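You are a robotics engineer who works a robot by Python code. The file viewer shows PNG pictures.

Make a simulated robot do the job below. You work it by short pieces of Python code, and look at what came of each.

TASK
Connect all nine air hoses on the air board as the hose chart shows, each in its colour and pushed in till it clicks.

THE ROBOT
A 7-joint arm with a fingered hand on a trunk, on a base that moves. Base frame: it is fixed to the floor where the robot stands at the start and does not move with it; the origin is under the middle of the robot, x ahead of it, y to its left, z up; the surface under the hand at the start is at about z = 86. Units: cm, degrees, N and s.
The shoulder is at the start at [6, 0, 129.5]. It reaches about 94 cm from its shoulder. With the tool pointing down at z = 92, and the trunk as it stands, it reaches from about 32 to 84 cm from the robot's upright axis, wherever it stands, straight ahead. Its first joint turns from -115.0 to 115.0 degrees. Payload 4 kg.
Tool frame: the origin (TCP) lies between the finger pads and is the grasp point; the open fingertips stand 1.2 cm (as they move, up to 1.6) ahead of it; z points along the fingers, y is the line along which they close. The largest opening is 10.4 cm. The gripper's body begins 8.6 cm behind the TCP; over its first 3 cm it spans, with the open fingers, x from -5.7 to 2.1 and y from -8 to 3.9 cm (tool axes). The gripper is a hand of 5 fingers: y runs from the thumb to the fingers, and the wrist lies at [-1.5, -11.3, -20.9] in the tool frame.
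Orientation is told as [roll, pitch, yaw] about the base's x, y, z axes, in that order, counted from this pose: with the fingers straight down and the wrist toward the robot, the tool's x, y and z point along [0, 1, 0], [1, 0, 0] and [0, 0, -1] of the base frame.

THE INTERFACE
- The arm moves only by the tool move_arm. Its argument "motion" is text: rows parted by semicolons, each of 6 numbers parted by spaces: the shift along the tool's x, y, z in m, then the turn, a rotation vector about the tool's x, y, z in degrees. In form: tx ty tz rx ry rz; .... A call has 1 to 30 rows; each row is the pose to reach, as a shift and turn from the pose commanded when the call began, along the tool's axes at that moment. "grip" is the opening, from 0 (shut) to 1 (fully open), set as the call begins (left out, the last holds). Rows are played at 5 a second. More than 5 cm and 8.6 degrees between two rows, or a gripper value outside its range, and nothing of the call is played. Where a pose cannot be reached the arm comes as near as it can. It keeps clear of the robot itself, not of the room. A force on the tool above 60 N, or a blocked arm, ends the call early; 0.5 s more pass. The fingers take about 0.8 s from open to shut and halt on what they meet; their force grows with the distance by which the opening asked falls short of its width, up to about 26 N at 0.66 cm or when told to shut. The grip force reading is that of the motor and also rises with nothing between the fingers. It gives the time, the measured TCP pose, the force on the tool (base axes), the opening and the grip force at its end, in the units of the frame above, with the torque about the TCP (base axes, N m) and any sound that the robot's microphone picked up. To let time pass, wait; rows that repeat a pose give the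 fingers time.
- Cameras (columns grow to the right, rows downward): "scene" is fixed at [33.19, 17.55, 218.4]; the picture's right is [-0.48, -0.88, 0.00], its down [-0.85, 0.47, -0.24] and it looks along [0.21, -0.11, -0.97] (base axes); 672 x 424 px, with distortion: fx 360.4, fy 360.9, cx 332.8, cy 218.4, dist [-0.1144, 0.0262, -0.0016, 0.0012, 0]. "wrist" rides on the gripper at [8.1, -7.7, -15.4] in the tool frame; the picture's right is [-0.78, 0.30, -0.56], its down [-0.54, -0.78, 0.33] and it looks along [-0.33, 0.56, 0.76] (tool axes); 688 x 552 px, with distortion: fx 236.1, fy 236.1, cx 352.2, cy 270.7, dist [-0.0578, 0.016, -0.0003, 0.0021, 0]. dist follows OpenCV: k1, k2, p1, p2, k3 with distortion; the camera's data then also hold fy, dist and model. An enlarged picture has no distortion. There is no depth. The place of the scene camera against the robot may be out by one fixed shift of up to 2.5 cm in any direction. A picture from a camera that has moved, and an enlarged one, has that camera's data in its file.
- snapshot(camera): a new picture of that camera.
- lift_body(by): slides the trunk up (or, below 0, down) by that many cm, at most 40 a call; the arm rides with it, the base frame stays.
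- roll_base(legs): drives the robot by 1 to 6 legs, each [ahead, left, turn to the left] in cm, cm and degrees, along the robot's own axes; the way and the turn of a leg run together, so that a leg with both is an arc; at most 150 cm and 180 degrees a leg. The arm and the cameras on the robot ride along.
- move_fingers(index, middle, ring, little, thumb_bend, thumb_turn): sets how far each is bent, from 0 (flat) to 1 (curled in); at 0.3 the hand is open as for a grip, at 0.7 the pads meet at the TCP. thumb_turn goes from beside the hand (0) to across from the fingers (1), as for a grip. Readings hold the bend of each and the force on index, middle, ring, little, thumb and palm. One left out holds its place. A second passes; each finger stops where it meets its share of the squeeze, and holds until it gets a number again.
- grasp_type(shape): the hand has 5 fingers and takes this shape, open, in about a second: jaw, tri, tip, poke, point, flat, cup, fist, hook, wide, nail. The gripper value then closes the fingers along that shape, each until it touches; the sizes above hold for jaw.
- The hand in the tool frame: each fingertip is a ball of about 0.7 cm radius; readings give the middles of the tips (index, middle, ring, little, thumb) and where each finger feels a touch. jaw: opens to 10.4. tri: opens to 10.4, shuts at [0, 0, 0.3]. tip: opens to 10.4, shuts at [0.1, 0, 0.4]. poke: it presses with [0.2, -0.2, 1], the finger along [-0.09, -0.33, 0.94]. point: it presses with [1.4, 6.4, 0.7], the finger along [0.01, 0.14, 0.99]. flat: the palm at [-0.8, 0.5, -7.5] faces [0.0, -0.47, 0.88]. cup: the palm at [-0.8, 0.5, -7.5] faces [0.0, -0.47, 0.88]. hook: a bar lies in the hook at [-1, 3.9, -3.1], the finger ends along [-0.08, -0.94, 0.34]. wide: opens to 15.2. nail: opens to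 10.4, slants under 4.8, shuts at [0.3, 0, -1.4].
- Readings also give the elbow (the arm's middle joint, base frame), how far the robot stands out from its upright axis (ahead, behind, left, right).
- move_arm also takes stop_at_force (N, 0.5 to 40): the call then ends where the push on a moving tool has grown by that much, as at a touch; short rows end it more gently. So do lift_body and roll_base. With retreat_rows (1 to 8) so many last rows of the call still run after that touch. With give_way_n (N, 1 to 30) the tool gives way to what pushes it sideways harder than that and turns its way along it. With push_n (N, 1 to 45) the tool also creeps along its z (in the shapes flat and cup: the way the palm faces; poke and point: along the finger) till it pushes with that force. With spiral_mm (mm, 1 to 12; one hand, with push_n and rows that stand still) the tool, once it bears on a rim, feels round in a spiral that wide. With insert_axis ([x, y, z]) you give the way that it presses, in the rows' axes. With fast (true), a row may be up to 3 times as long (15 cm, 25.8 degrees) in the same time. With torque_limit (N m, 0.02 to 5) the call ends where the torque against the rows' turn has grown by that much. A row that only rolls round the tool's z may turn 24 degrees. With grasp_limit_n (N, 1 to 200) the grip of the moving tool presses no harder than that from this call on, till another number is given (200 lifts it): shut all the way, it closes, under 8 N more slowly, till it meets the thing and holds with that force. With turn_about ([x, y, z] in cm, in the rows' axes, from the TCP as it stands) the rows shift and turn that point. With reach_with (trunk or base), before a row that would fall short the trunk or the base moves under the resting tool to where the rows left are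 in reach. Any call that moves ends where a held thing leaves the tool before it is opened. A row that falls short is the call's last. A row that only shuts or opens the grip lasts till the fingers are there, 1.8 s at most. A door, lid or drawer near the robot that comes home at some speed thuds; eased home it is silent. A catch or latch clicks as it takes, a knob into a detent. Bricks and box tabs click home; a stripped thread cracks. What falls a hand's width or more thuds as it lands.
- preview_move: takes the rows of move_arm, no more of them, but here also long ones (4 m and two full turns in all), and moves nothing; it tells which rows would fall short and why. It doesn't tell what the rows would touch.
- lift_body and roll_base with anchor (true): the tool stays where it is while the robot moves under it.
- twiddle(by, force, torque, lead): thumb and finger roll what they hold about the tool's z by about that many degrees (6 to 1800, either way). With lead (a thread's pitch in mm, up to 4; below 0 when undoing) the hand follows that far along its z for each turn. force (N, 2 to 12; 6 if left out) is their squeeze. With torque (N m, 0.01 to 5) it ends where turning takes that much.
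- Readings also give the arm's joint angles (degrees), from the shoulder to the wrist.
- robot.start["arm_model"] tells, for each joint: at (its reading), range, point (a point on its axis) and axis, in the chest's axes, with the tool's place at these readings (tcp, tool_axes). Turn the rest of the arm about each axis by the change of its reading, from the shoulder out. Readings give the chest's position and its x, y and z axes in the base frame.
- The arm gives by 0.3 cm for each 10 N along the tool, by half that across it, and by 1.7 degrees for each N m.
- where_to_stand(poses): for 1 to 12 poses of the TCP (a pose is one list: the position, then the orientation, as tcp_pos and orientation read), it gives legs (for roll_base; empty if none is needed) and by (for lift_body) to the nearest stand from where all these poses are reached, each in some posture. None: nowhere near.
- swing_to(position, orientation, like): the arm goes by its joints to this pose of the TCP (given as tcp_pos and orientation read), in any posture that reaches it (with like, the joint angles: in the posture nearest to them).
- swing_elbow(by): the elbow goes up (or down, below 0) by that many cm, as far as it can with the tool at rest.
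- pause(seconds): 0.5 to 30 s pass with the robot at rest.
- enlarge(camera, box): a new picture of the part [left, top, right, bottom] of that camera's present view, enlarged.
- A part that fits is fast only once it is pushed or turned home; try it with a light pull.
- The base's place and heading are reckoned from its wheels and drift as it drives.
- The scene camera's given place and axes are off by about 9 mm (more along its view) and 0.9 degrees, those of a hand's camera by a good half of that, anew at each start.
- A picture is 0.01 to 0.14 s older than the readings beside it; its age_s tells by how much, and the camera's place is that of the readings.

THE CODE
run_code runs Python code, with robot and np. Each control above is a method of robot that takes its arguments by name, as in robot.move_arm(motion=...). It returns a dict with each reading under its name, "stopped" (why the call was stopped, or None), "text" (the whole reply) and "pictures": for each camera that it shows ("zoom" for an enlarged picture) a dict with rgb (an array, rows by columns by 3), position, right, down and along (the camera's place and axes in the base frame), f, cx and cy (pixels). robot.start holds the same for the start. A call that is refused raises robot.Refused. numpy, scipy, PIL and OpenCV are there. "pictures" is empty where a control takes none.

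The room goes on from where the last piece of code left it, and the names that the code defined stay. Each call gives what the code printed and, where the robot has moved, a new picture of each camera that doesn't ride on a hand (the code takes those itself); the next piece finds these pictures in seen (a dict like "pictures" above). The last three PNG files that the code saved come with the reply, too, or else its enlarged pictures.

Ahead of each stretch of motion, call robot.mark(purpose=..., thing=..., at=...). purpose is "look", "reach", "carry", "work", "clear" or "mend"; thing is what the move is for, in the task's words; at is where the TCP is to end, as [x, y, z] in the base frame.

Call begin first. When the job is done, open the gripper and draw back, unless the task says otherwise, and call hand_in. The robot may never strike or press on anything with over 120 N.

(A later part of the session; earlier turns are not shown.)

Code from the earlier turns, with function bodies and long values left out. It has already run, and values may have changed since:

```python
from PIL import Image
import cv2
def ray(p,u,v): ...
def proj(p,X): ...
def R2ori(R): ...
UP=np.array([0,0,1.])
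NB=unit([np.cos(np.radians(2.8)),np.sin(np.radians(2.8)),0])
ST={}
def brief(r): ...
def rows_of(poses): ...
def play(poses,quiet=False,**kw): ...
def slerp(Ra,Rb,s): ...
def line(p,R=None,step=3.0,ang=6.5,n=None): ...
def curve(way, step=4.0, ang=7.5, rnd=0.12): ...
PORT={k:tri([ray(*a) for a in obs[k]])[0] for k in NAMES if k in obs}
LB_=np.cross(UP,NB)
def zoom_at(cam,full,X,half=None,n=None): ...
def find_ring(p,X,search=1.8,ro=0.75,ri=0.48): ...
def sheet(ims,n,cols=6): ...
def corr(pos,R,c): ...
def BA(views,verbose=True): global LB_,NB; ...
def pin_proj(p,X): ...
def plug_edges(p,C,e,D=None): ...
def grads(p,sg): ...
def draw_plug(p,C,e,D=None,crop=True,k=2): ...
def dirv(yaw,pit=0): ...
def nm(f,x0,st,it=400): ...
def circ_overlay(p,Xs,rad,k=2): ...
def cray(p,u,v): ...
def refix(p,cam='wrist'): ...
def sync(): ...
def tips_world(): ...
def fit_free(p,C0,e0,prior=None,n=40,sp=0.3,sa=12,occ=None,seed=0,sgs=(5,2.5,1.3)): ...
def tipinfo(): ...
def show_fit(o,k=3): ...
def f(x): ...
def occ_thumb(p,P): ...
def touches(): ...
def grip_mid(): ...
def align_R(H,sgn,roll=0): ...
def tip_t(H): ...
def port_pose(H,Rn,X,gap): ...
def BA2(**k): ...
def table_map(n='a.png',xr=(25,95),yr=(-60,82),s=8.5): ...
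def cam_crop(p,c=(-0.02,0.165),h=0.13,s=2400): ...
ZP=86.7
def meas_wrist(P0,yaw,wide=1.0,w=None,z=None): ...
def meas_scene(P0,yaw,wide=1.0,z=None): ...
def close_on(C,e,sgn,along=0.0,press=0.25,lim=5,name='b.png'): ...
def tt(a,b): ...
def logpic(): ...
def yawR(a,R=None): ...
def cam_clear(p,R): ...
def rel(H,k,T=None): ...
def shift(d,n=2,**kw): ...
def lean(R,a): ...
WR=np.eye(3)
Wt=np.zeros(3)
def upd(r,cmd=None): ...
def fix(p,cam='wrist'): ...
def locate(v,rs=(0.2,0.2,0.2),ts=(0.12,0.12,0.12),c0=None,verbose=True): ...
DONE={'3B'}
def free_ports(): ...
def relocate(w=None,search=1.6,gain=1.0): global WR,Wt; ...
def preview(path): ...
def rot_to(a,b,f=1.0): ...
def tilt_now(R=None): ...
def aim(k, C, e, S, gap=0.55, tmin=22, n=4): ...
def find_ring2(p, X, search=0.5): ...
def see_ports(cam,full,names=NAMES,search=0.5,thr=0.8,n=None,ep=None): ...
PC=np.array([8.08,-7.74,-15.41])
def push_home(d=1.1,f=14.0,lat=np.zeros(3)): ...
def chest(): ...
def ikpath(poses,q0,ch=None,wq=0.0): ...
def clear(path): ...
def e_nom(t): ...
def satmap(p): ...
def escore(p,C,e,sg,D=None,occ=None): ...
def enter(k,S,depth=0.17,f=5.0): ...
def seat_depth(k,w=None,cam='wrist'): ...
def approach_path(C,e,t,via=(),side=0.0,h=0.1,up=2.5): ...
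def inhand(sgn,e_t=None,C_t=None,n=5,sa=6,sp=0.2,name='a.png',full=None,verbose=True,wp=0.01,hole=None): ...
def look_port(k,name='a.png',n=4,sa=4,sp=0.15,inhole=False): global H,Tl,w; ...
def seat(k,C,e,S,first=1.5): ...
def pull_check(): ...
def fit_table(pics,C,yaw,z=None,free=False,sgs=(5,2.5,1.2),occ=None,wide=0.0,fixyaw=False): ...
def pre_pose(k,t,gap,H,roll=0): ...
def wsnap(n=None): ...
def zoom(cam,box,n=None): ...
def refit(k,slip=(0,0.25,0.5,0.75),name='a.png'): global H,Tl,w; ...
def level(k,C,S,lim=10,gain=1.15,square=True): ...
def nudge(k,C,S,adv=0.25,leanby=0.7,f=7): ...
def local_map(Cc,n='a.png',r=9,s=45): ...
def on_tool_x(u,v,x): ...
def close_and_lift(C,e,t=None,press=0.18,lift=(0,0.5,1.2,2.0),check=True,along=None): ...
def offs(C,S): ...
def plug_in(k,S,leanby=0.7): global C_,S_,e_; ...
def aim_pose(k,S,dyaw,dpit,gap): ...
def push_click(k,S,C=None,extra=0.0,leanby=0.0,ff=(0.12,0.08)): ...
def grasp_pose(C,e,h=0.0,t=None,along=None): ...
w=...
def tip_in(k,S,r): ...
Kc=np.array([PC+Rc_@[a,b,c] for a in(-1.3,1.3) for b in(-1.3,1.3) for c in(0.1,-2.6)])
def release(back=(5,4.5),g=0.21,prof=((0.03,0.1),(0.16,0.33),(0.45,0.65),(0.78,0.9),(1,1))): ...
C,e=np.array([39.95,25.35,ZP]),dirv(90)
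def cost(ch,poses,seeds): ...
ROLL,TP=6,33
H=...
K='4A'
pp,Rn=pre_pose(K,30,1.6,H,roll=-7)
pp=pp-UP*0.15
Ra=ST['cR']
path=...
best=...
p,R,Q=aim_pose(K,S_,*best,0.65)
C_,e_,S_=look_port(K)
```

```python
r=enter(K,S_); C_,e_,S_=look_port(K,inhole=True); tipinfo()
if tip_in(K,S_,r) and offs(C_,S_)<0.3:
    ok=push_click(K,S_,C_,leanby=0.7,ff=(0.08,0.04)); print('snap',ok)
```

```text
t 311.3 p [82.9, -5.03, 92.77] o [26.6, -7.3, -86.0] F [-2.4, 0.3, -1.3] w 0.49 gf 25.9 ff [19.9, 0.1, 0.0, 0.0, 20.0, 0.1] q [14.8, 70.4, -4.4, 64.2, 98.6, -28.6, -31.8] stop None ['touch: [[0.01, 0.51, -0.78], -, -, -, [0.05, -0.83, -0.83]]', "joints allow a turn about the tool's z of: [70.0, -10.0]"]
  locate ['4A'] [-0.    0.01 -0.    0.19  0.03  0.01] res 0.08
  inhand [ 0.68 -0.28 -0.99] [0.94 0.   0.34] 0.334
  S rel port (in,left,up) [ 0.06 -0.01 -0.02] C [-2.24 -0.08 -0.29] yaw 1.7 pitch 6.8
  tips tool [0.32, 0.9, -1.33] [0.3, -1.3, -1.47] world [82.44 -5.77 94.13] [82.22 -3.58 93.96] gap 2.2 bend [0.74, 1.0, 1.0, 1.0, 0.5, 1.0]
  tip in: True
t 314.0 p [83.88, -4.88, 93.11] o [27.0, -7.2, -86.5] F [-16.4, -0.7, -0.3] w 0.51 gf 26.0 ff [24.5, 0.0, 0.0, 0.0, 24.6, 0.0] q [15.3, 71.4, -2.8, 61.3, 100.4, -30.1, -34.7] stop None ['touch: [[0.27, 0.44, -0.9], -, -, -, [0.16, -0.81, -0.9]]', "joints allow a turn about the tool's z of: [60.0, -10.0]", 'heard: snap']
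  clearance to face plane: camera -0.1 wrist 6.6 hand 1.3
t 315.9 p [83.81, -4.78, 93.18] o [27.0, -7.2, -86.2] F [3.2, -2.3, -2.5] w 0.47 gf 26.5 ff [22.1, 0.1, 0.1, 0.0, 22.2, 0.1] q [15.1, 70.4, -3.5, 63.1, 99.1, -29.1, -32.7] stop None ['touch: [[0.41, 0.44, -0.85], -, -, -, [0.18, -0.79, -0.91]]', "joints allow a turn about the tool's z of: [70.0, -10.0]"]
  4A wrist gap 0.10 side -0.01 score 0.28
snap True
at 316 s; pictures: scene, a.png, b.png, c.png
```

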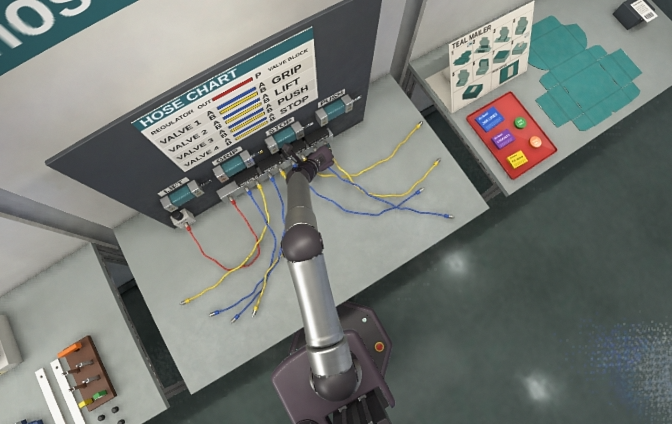

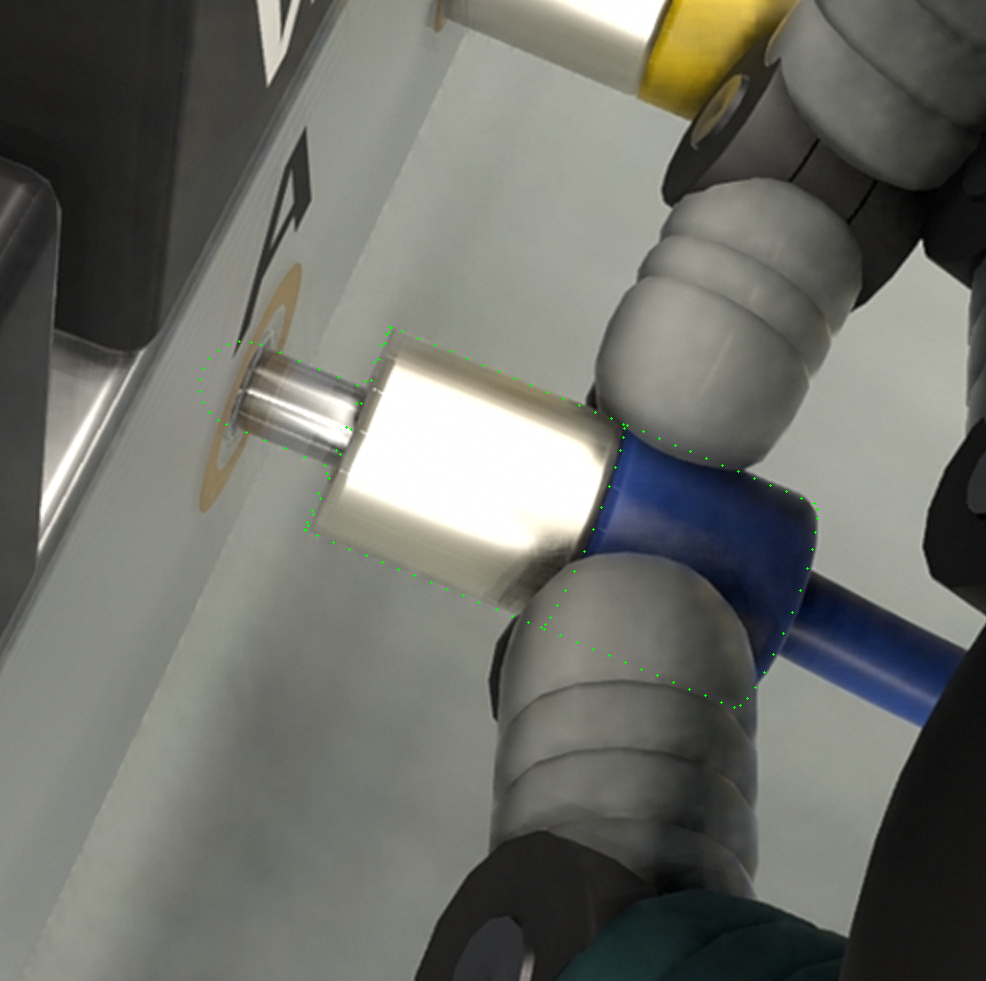

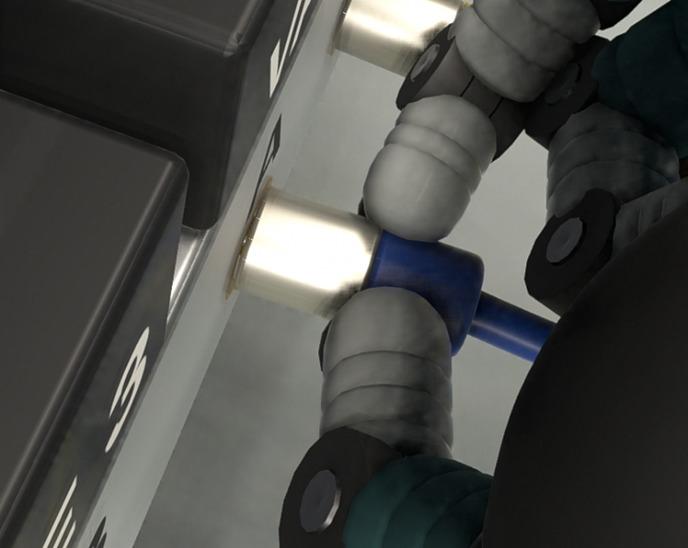

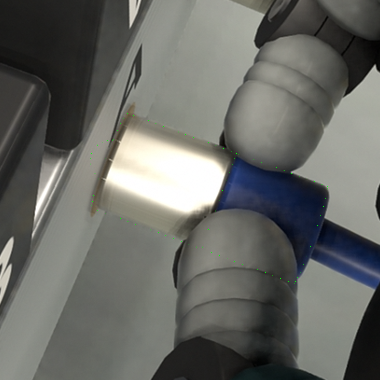

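```python
DONE.add(K)
robot.mark(purpose='clear',thing='blue plug in valve 4 port A',at=[float(a) for a in ST['p']-NB*6.5+UP*5.5])
r=release(back=(6.5,5.5),g=0.19,prof=((0.025,0.08),(0.13,0.27),(0.36,0.54),(0.62,0.76),(0.85,0.92),(1,1))); scf=table_map()
zoom('scene',[120,15,370,200],'b.png')
```

```text
t 318.4 p [76.96, -4.41, 98.67] o [27.1, -7.2, -86.3] F [0.3, -0.2, -0.2] w 2.04 gf 0.1 ff [0.0, 0.0, 0.1, 0.1, 0.0, 0.0] q [11.9, 56.6, -10.1, 83.1, 91.0, -24.1, -20.6] stop None ["joints allow a turn about the tool's z of: [290.0, -10.0]"]
at 318 s; pictures: scene, a.png, b.png
```

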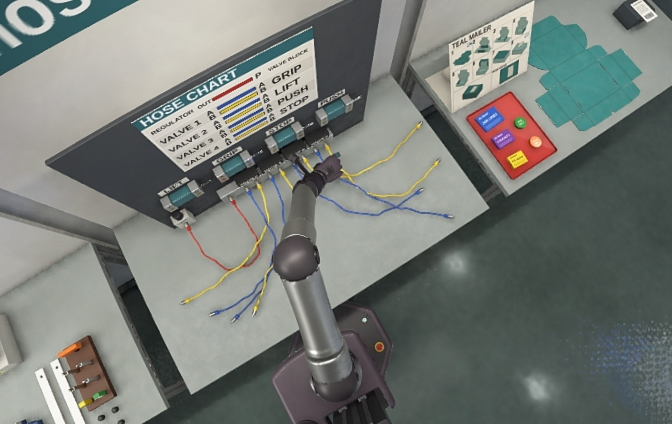

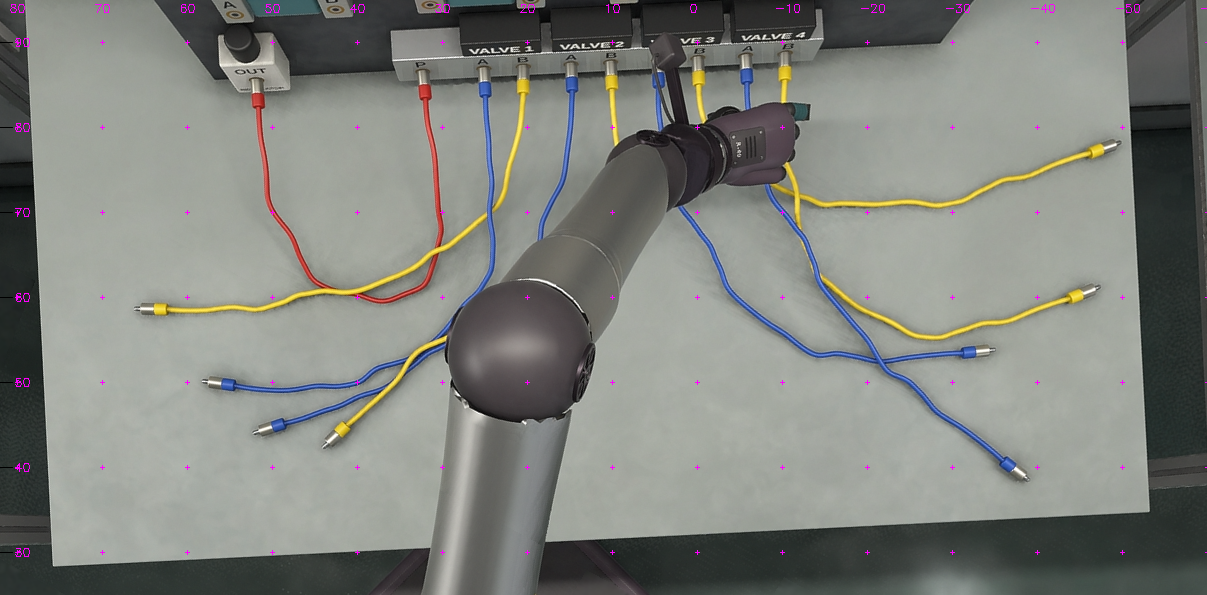

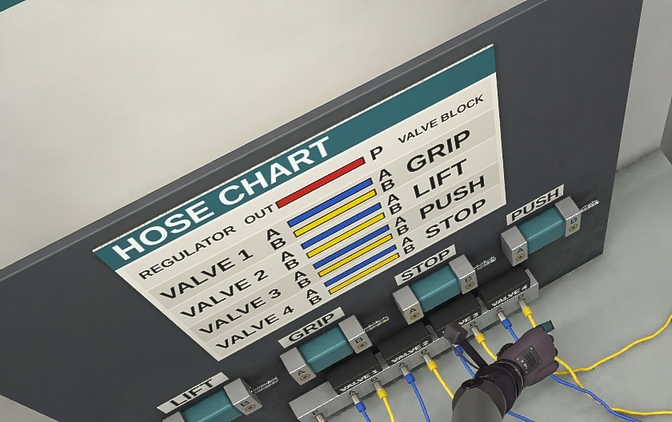

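```python
def scene_overlay(box,n,bases=()):
    z=fix(zoom('scene',box),'scene'); im=z['rgb'].copy()
    for (bx,by) in bases:
        for hz,col in((0,(255,0,255)),(25,(0,255,0))):
            for a in np.arange(0,360,4):
                u,v=proj(z,np.array([bx+27.6*np.cos(np.radians(a)),by+27.6*np.sin(np.radians(a)),hz])); cv2.circle(im,(int(u),int(v)),1,col,-1)
    im=np.clip(255*(im/255.)**0.6,0,255).astype(np.uint8); Image.fromarray(cv2.resize(im,None,fx=1.5,fy=1.5)).save(n)
scene_overlay([150,280,400,424],'a.png',[(9.8,25.3),(7,54)])
scene_overlay([330,180,560,400],'b.png',[(9.8,25.3),(14,-30)])
w=wsnap('c.png')
```

```text
at 318 s; pictures: a.png, b.png, c.png
```

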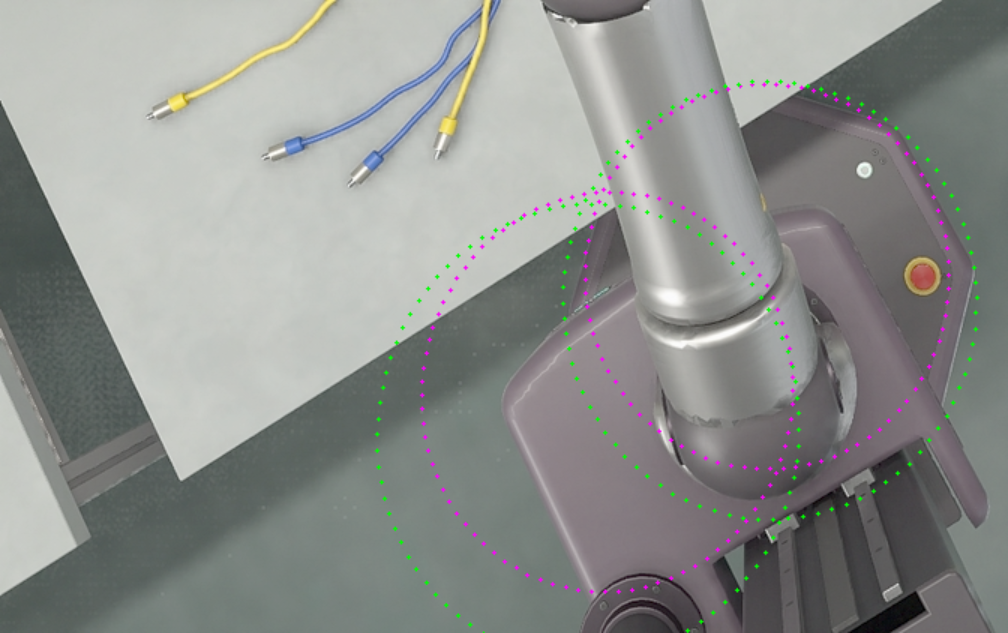

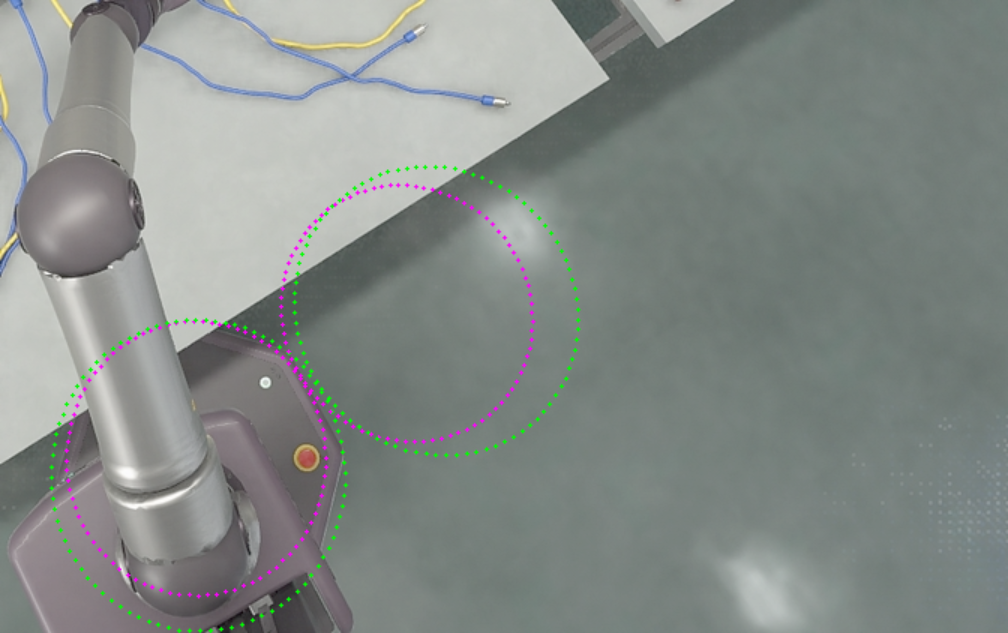

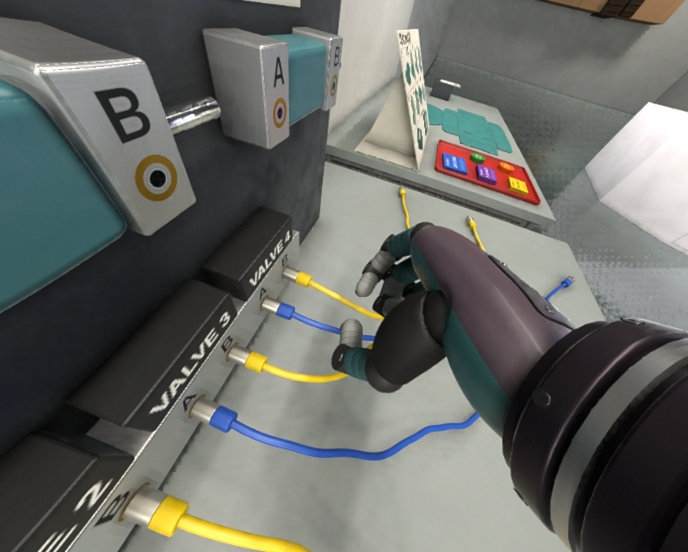

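```python
robot.mark(purpose='reach',thing='free end of the yellow hose from valve 2 port B',at=[72.,23.,98.7])
r=robot.roll_base(legs=[[-4.8,27.7,0]]); upd(r); brief(r); print(r['robot x, y, heading'])
w=wsnap('b.png'); print(relocate(w)); print(relocate(w,search=0.6)); print(WR,Wt)
scf=table_map()
```

```text
t 320.7 p [72.52, 23.54, 98.6] o [27.1, -7.2, -86.4] F [-0.1, 0.1, 0.3] w 2.04 gf 0.1 ff [0.0, 0.0, 0.1, 0.0, 0.0, 0.1] q [11.9, 56.6, -10.1, 83.1, 91.1, -24.1, -20.8] stop None []
[5.36, 53.21, -0.2]
  locate ['GA', 'GB', 'SA', 'SB', 'PA', 'PB'] [-0.04 -0.    0.17 -0.07  0.11 -0.  ] res 0.14
True
  locate ['GA', 'GB', 'SA', 'SB', 'PA', 'PB'] [-0.03 -0.    0.   -0.    0.   -0.  ] res 0.06
True
[[ 1. -0.  0.]
 [ 0.  1.  0.]
 [ 0.  0.  1.]] [-0.24 -0.06  0.  ]
at 321 s; pictures: scene, b.png, a.png
```

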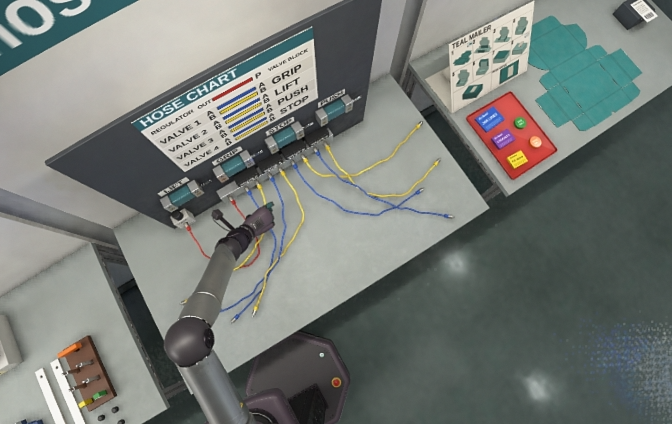

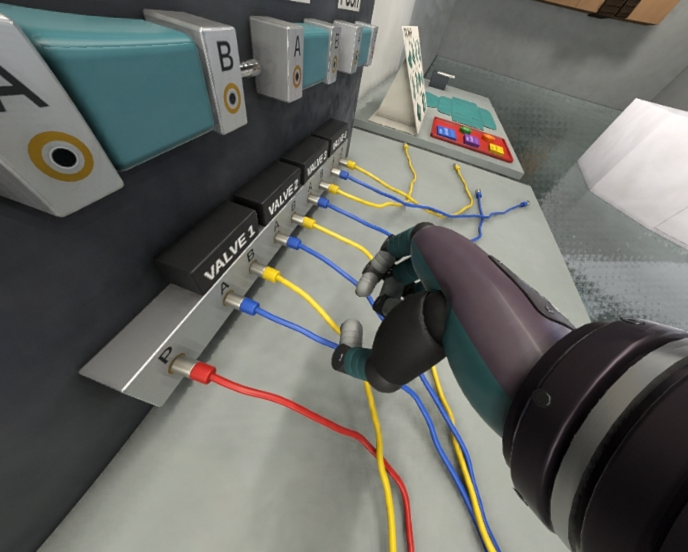

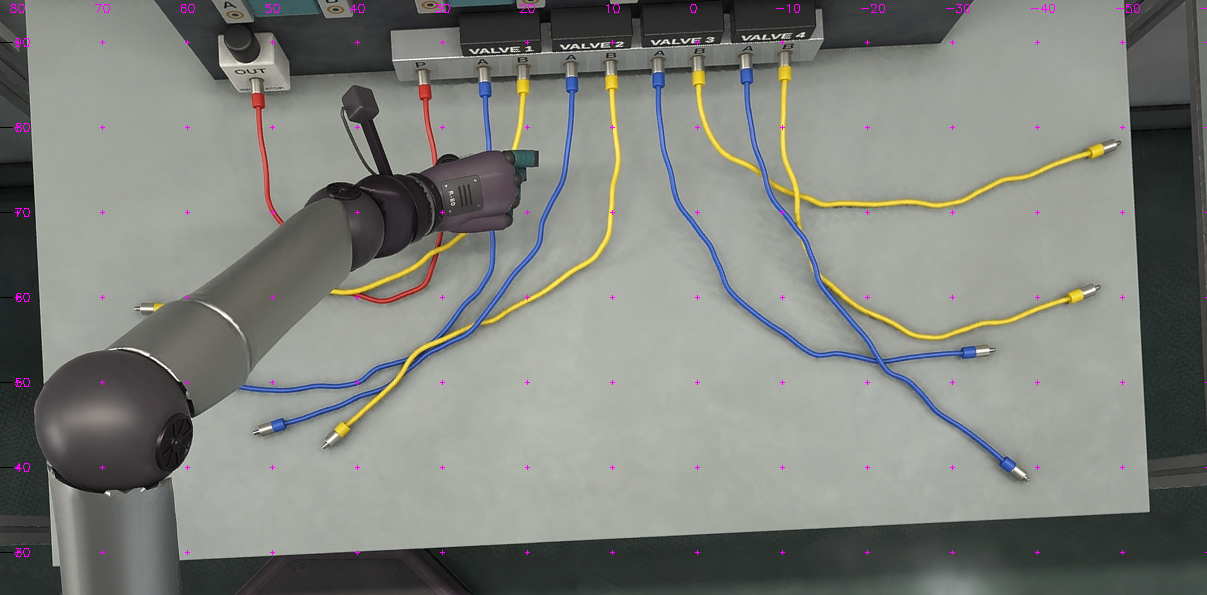

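```python
local_map(np.array([53,32,ZP]),n='a.png',r=13,s=36)
o,z_=meas_scene([43.9,42.2,ZP],133,1.0); print(o); Image.fromarray(draw_plug(z_,*o[:2],k=1)).save('c.png'); local_map(o[0],n='b.png')
C,e=o[0]+[-0.15,0.1,0],o[1]; TP=27; ROLL=0
path=approach_path(C,e,TP,via=[((58,34,99),0.5)],h=0.12); preview(path)
for (p,R),(q,er) in list(zip(path,ikpath(path,ST['r']['joint angles'])))[::2]: print(p,R2ori(R),np.round(q),round(er,2))
```

```text
(array([44.04, 42.24, 86.7 ]), array([-0.69,  0.72,  0.  ]), np.float64(133.78416125924934), np.float64(0.5820549153798303))
20 ['every row is in reach']
[71.67 23.93 98.7 ] [ 26.96  -7.09 -83.84] [ 12.  56. -11.  85.  85. -22. -16.] 0.0
[68.68 26.13 98.76] [ 26.17  -6.57 -70.05] [ 24.  50.   2.  96.  49. -22.   0.] 0.0
[65.5  28.47 98.83] [ 25.49  -5.83 -55.44] [ 40.  48.  17. 104.  22. -22.   4.] 0.0
[62.32 30.82 98.9 ] [ 25.02  -4.95 -40.85] [ 56.  49.  30. 108.   1. -17.   3.] 0.0
[59.14 33.15 98.95] [ 24.79  -3.97 -26.29] [ 71.  54.  43. 110. -14.  -8.  -4.] 0.0
[55.92 35.21 97.62] [ 24.81  -2.97 -11.74] [ 81.  62.  53. 110. -24.   4. -14.] 0.0
[52.67 37.09 95.47] [25.09 -2.01  2.8 ] [ 86.  71.  58. 108. -29.  17. -26.] 0.0
[49.43 38.98 93.33] [25.6  -1.14 17.34] [ 88.  78.  60. 106. -32.  29. -37.] 0.0
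[46.18 40.86 91.16] [26.3  -0.43 31.88] [ 87.  82.  60. 104. -34.  39. -46.] 0.0
[44.07 42.37 86.76] [26.96 -0.02 43.2 ] [ 84.  88.  57. 100. -38.  45. -54.] 0.0
at 321 s; pictures: scene, a.png, c.png, b.png
```

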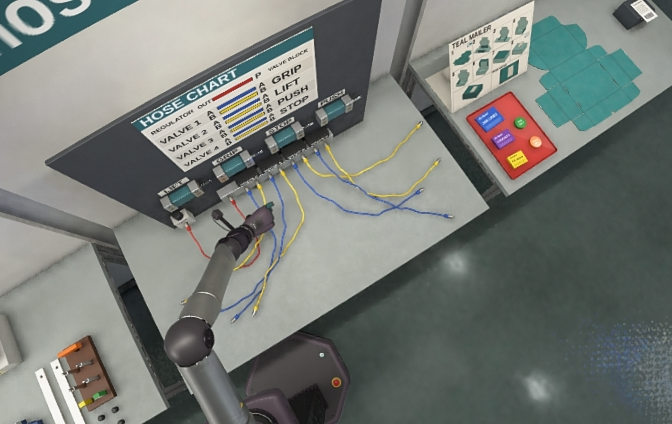

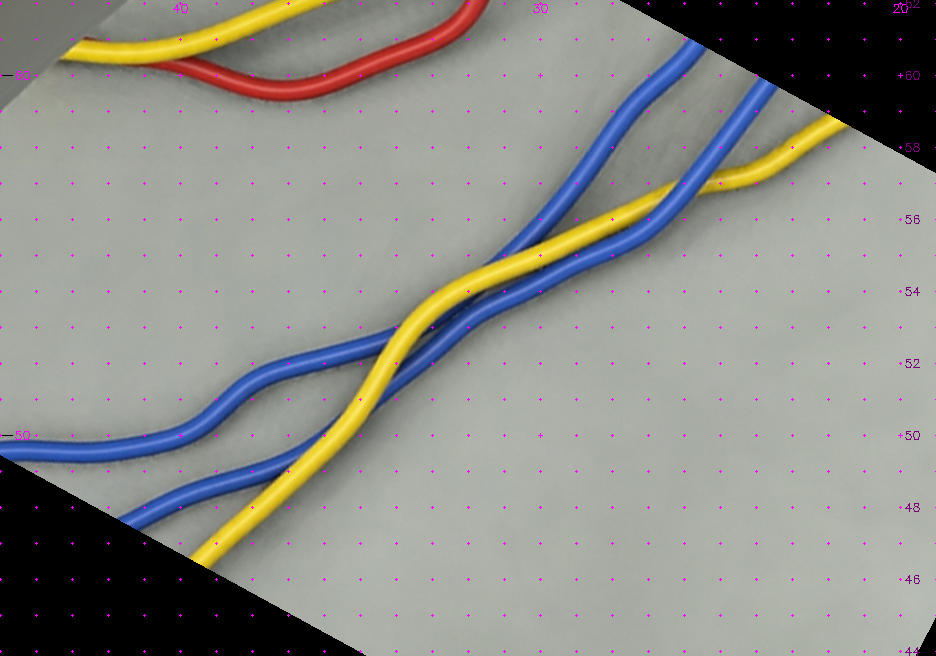

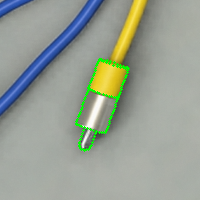

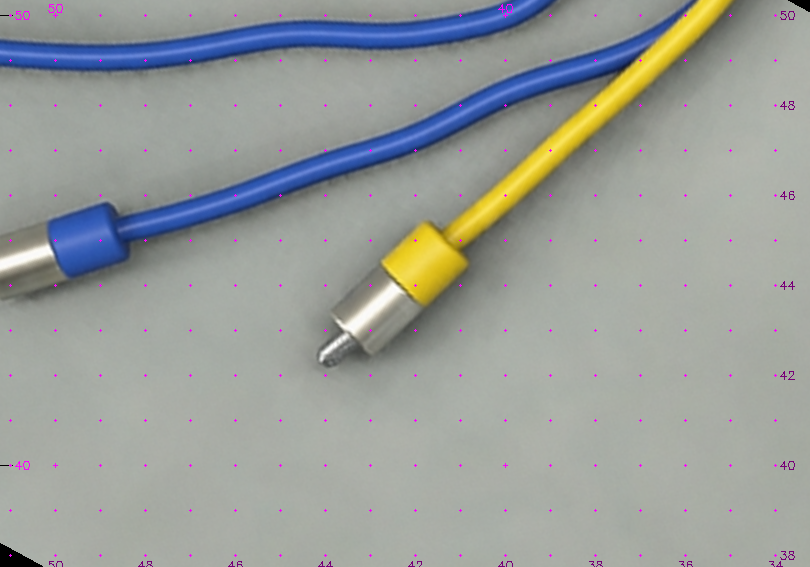

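```python
TP=23; ROLL=-7
path=approach_path(C,e,TP,via=[((58,34,99),0.5)],h=0.2,side=-0.1)
if preview(path):
    robot.mark(purpose='reach',thing='free end of the yellow hose from valve 2 port B',at=[float(a) for a in path[-1][0]])
    r=play(path,grip=0.2)
    err=np.linalg.norm(ST['p']-path[-1][0]); print('err',err); w=wsnap(); tipinfo()
    zoom_at('wrist',fix(w),C,half=90,n='b.png')
    o2,z2=meas_wrist(C,133.8,wide=0.6,w=w); print(o2); Image.fromarray(draw_plug(z2,*o2[:2],k=1)).save('c.png')
```

```text
20 ['every row is in reach']
t 325.2 p [44.54, 42.42, 85.75] o [23.1, -7.2, 43.7] F [-0.2, -0.1, 0.2] w 2.04 gf 0.0 ff [0.0, 0.0, 0.0, 0.0, 0.0, 0.0] q [95.0, 105.5, 69.0, 100.9, -58.7, 54.0, -50.1] stop None ["joints allow a turn about the tool's z of: [30.0, -150.0]"]
err 0.0955883265288843
  tips tool [0.23, 1.83, -1.29] [0.23, -1.83, -1.44] world [45.59 43.5  87.22] [43.   40.93 86.9 ] gap 3.66 bend [0.72, 0.93, 0.95, 0.96, 0.5, 1.0]
(array([43.98, 42.4 , 86.7 ]), array([-0.69,  0.72,  0.  ]), np.float64(133.98805233540241), np.float64(0.6019079263057915))
at 325 s; pictures: scene, b.png, c.png
```

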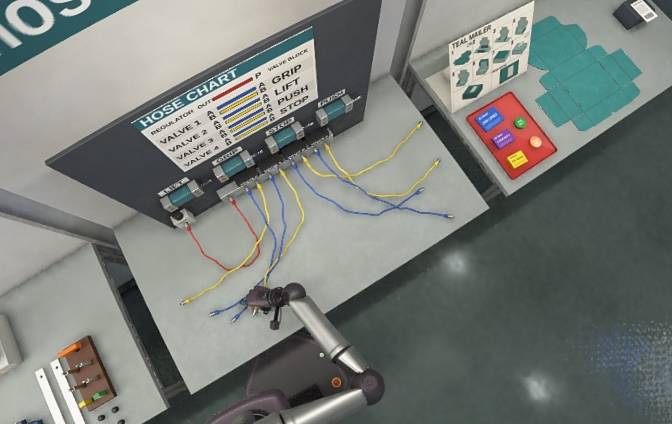

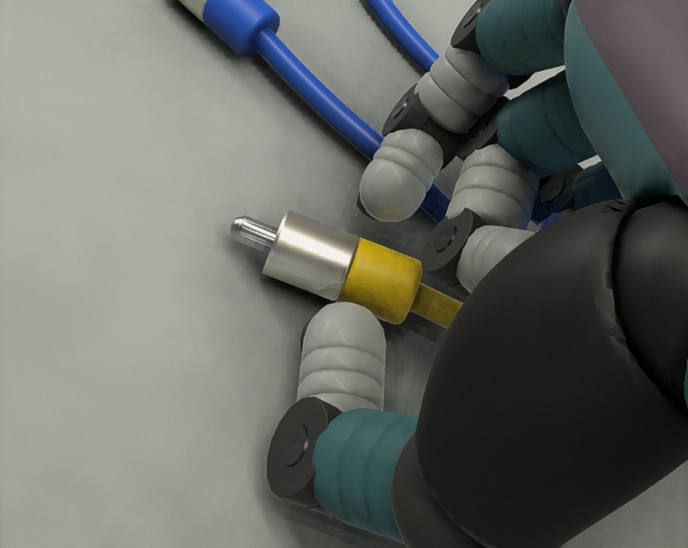

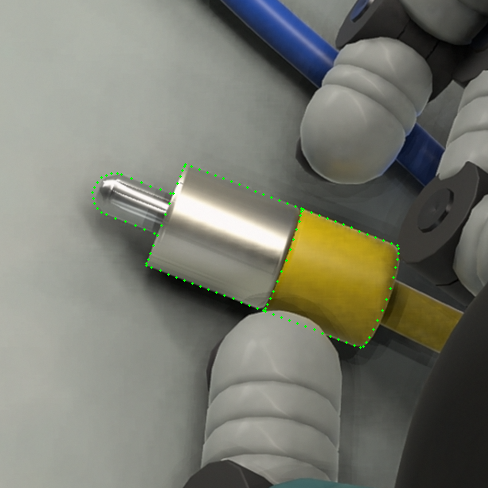

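```python
C=o2[0]; r=close_and_lift(C,e,t=TP,press=0.15,check=False); H=inhand(1,e_nom(TP)); print(H['C'],H['e'],H['s']); print(ST['r']['elbow'])
```

```text
t 327.1 p [44.44, 42.33, 85.59] o [23.0, -6.6, 43.7] F [0.2, -0.8, 3.7] w 0.88 gf 6.1 ff [5.4, 0.1, 0.1, 0.0, 4.9, 0.0] q [94.6, 105.3, 68.7, 100.8, -59.1, 53.5, -49.8] stop None ['mean force: [0.32, -0.29, 2.96]', 'touch: [[0.33, 0.61, -1.23], -, -, -, [0.16, -0.79, -1.44]]', "joints allow a turn about the tool's z of: [30.0, -150.0]"]
  tips tool [0.3, 1.02, -1.36] [0.31, -1.35, -1.65] world [44.89 42.79 87.07] [43.24 41.07 87.06] gap 2.39 bend [0.74, 1.0, 1.0, 1.0, 0.5, 1.0]
t 328.6 p [44.48, 42.37, 87.4] o [23.0, -6.6, 43.7] F [-0.4, 0.3, 0.0] w 0.66 gf 12.3 ff [12.2, 0.0, 0.0, 0.0, 10.9, 0.0] q [94.9, 103.2, 70.0, 102.5, -57.7, 54.0, -48.4] stop None ['touch: [[0.24, 0.56, -1.08], -, -, -, [0.29, -0.74, -1.2]]', "joints allow a turn about the tool's z of: [40.0, -150.0]"]
  tips tool [0.41, 0.93, -1.35] [0.15, -1.27, -1.56] world [44.79 42.85 88.9 ] [43.43 41.09 88.74] gap 2.23 bend [0.75, 1.0, 1.0, 1.0, 0.5, 1.0]
  C [43.86 42.33 88.66] yaw 135.3 pitch 0.0 score 0.382 tool [ 0.53 -0.18 -1.11] [ 0.92 -0.02  0.39]
[ 0.53 -0.18 -1.11] [ 0.92 -0.02  0.39] 0.3823088341599593
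[8.23, 19.39, 114.32]
at 329 s; pictures: scene, a.png
```

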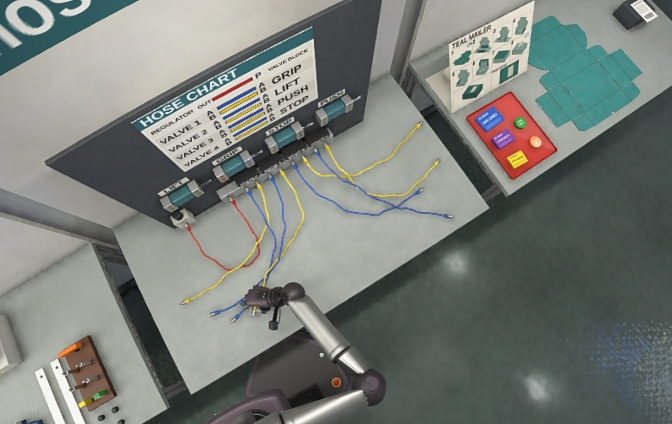

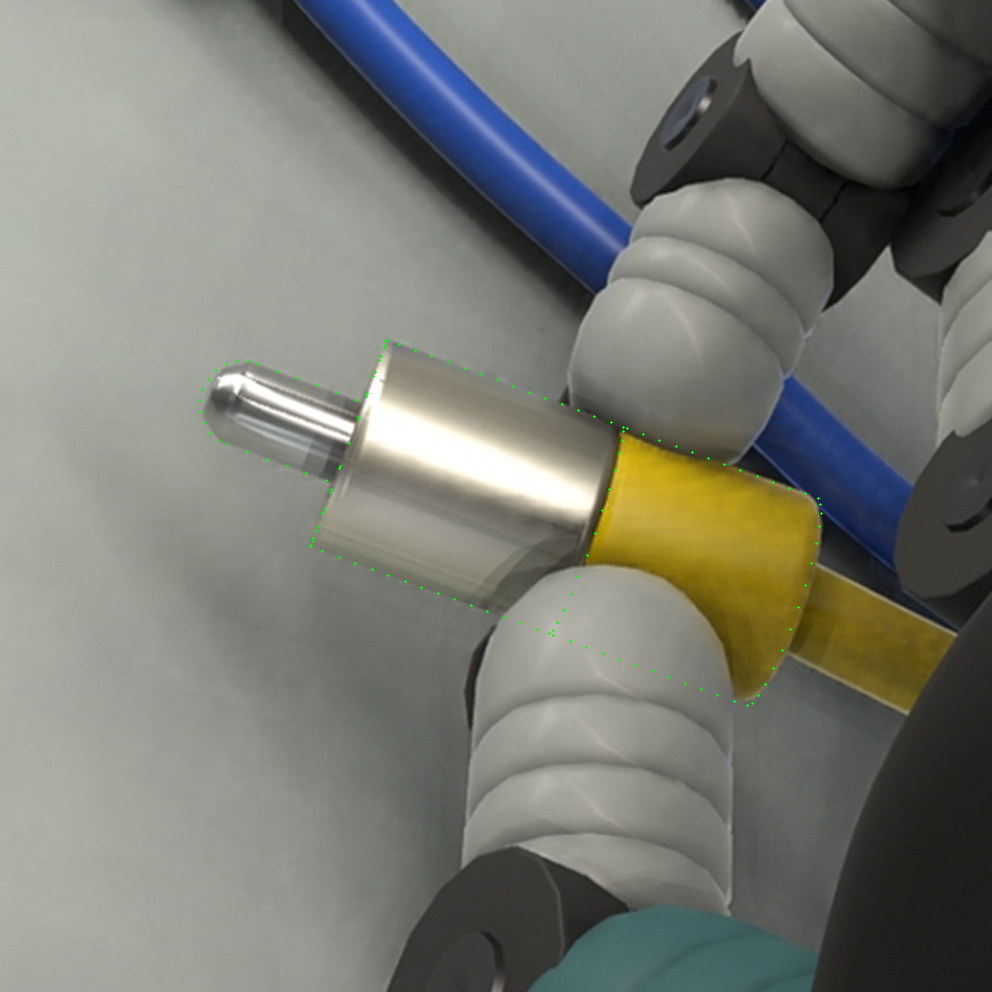

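```python
K='LB'; ROLL=0
pp,Rn=pre_pose(K,21,1.7,H,roll=0); pp=pp-UP*0.2; sync(); Ra=ST['cR']
path=curve([(np.array([46,43,93.]),slerp(Ra,Rn,0.25)),(np.array([58,41,102.]),slerp(Ra,Rn,0.72)),(pp-NB*5.5-UP*0.3,Rn),(pp,Rn)],step=3.4,ang=7.2)
print(pp,R2ori(Rn)); print([np.round(q) for q,_ in ikpath(path,ST['r']['joint angles'])][::3])
if preview(path) and clear(path)>-1.5:
    robot.mark(purpose='carry',thing='yellow hose plug to LIFT port B',at=[float(a) for a in pp])
    r=play(path); C_,e_,S_=look_port(K,sa=10,n=6)
    Image.fromarray(w['rgb']).save('b.png')
```

```text
[ 79.07  37.63 108.23] [ 21.    0.  -88.5]
[array([ 95., 103.,  70., 104., -58.,  52., -46.]), array([ 99.,  94.,  67., 115., -64.,  33., -22.]), array([ 85.,  65.,  51., 123., -60.,  -2.,   7.]), array([ 62.,  46.,  35., 127., -25., -21.,  11.]), array([ 39.,  35.,  21., 126.,  12., -24.,  11.]), array([ 11.,  34.,   2., 112.,  75., -20., -20.]), array([ 14.,  44.,  12.,  85., 113., -45., -47.]), array([ 12.,  54.,  15.,  64., 118., -55., -55.])]
22 ['every row is in reach']
  clearance to face plane: camera 0.0 wrist 6.7 hand 3.6
t 334.7 p [79.41, 37.19, 108.27] o [21.2, 0.0, -88.5] F [0.5, 0.2, -1.0] w 0.65 gf 11.6 ff [11.0, 0.0, 0.0, 0.1, 10.4, 0.1] q [-27.9, 77.9, -81.0, 65.6, 52.7, 50.5, 68.1] stop None ['touch: [[0.32, 0.47, -0.97], -, -, -, [0.39, -0.71, -1.2]]', "joints allow a turn about the tool's z of: [60.0, -30.0]"]
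  inhand [ 0.65 -0.22 -1.04] [ 0.99 -0.09  0.06] 0.466
  S rel port (in,left,up) [-1.7  -0.1   0.52] C [-3.9  -0.25 -0.18] yaw 4.0 pitch 17.6
at 335 s; pictures: scene, a.png, b.png
```

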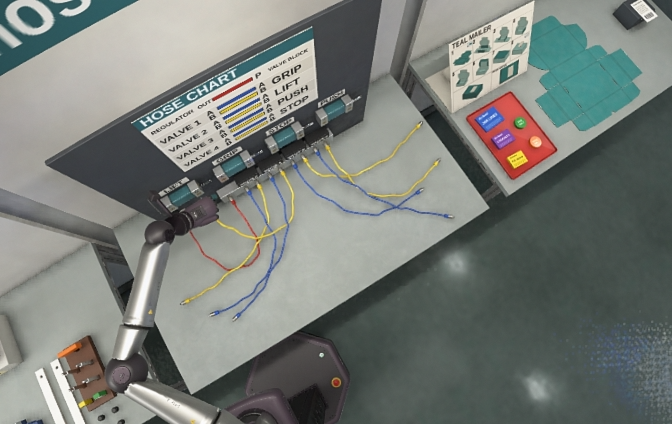

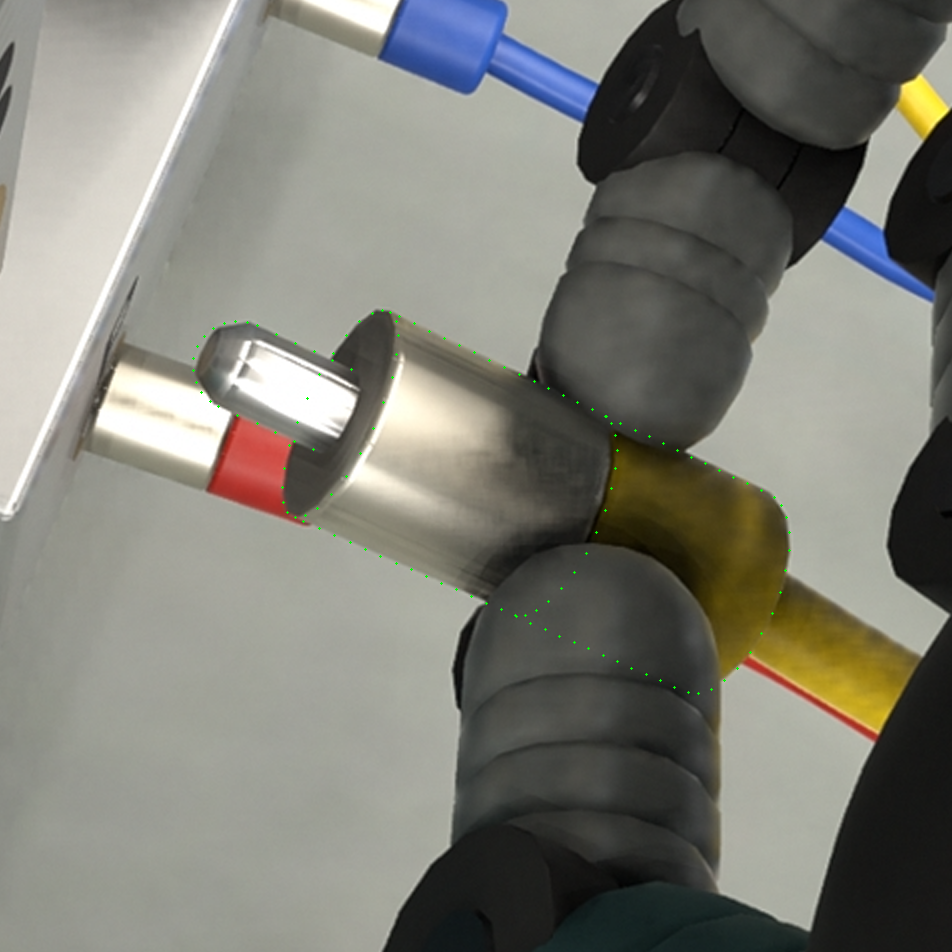

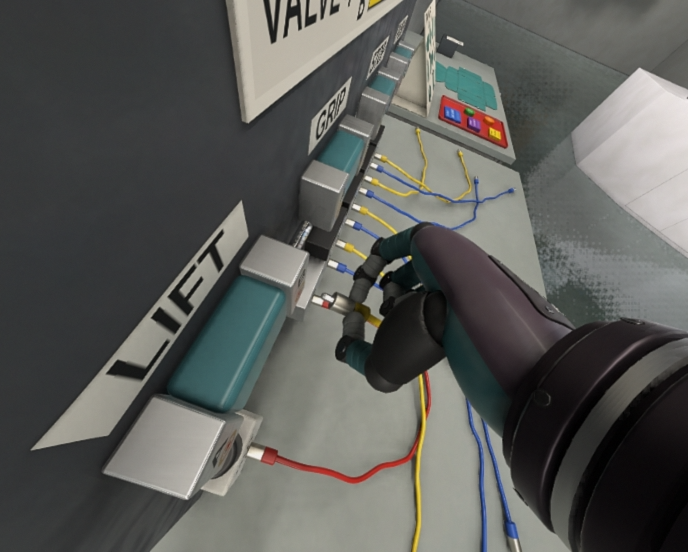

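```python
print(ST['r']['elbow'])
def ring_over(z,k,im=None):
    im=z['rgb'].copy() if im is None else im
    for a in np.arange(0,360,12):
        u,v=proj(z,PORT[k]+0.86*(LB_*np.cos(np.radians(a))+UP*np.sin(np.radians(a)))); cv2.circle(im,(int(round(u)),int(round(v))),1,(255,0,255),-1)
    return im
z=fix(zoom_at('wrist',fix(w),PORT[K]-NB*0.8,half=40)); Image.fromarray(ring_over(z,K)).save('a.png')
scf=robot.snapshot(camera='scene')['pictures']['scene']
z=fix(zoom_at('scene',fix(scf,'scene'),PORT[K]-NB*1,half=22),'scene'); Image.fromarray(ring_over(z,K,draw_plug(z,C_,e_,crop=False,k=1))).save('b.png')
zz=zoom('wrist',[200,40,320,140],'c.png')
wf=fix(w); 
def onplane(p,u,v,off):
    o_,d_=ray(p,u,v); return o_+d_*(((PORT['3B']+NB*off)-o_)@NB)/(d_@NB)
print('cam',wf['position'],(wf['position']-PORT['3B'])@NB)
for uv in((244,121),(251,121),(243,201),(33,449)): print(uv,onplane(wf,*uv,3.4))
```

```text
[41.77, 68.88, 129.35]
cam [ 80.77  45.07 125.57] -2.025087880283672
(244, 121) [ 86.59  37.25 120.18]
(251, 121) [ 86.61  36.77 119.98]
(243, 201) [ 86.55  38.16 116.84]
(33, 449) [ 86.06  47.91 116.96]
at 335 s; pictures: a.png, b.png, c.png
```

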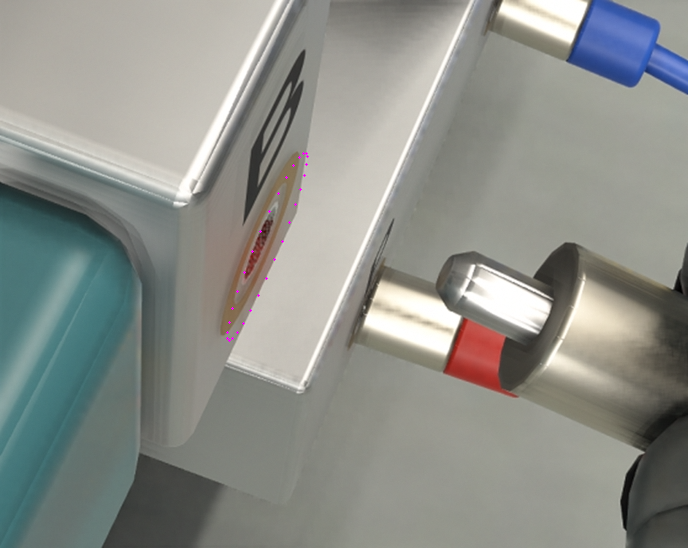

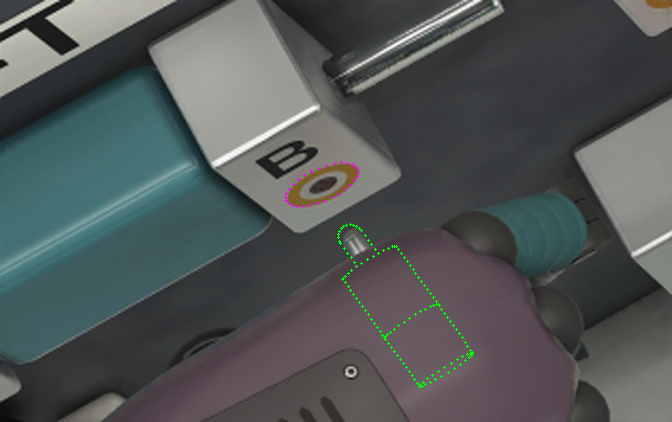

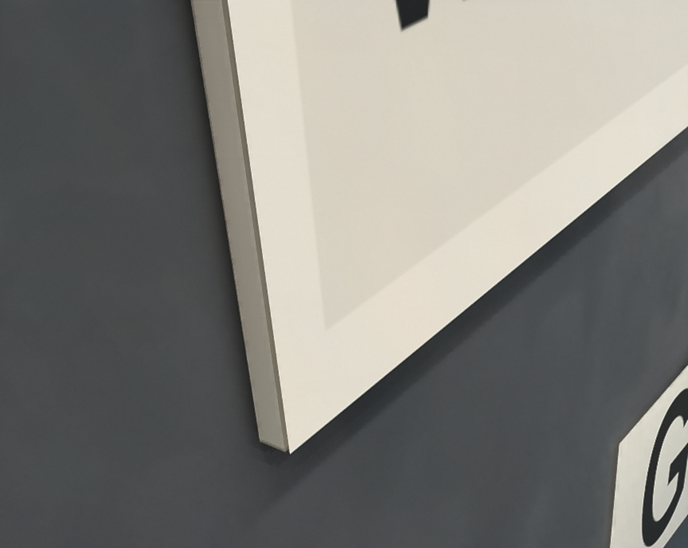

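```python
v=see_ports('wrist',w,names=['LB','LA','GA'],thr=0.4,n='a.png'); Tl=locate(v); C_,e_,S_=rel(H,K,Tl)
for dy,dp in((0,3),(0,4),(0,5),(0,6),(2,6),(3,8)):
    p,R,Q=aim_pose(K,S_,dy,dp,-0.72); ee=Q@e_; print(dy,dp,'cam',p+R@PC,round(tilt_now(R),1),'yaw %.1f pitch %.1f'%(np.degrees(np.arctan2(ee@LB_,ee@NB)),np.degrees(np.arcsin(ee[2])))); c=clear([(p,R)])
tipinfo(); print(grip_mid())
z=fix(zoom_at('scene',fix(scf,'scene'),ST['p']+ST['R']@PC,half=30),'scene'); im=z['rgb'].copy()
for q in ST['p']+Kc@ST['R'].T: u,v_=proj(z,q); cv2.circle(im,(int(u),int(v_)),2,(255,0,255),-1)
Image.fromarray(im).save('b.png')
```

```text
locate ['LB', 'LA', 'GA'] [-0.01 -0.01  0.07 -0.08  0.01  0.03] res 0.05
  S rel port (in,left,up) [-1.78 -0.08  0.55] C [-3.98 -0.24 -0.15] yaw 4.1 pitch 17.6
0 3 cam [ 84.13  45.38 125.03] 18.2 yaw 4.0 pitch 14.6
  clearance to face plane: camera -3.3 wrist 3.4 hand 1.1
0 4 cam [ 84.4   45.4  125.01] 17.2 yaw 4.0 pitch 13.6
  clearance to face plane: camera -3.6 wrist 3.1 hand 1.1
0 5 cam [ 84.67  45.41 125.  ] 16.2 yaw 4.0 pitch 12.6
  clearance to face plane: camera -3.9 wrist 2.8 hand 1.1
0 6 cam [ 84.94  45.42 124.98] 15.2 yaw 3.9 pitch 11.6
  clearance to face plane: camera -4.2 wrist 2.5 hand 1.1
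2 6 cam [ 84.68  45.45 124.98] 15.3 yaw 5.9 pitch 11.6
  clearance to face plane: camera -3.9 wrist 2.9 hand 1.1
3 8 cam [ 85.09  45.52 124.92] 13.2 yaw 6.9 pitch 9.6
  clearance to face plane: camera -4.4 wrist 2.4 hand 1.0
  tips tool [0.57, 0.86, -1.27] [0.32, -1.36, -1.52] world [ 79.16  36.48 109.59] [ 78.77  38.69 109.73] gap 2.25 bend [0.75, 1.0, 1.0, 1.0, 0.5, 1.0]
[ 0.4  -0.19 -1.24]
at 335 s; pictures: a.png, b.png
```

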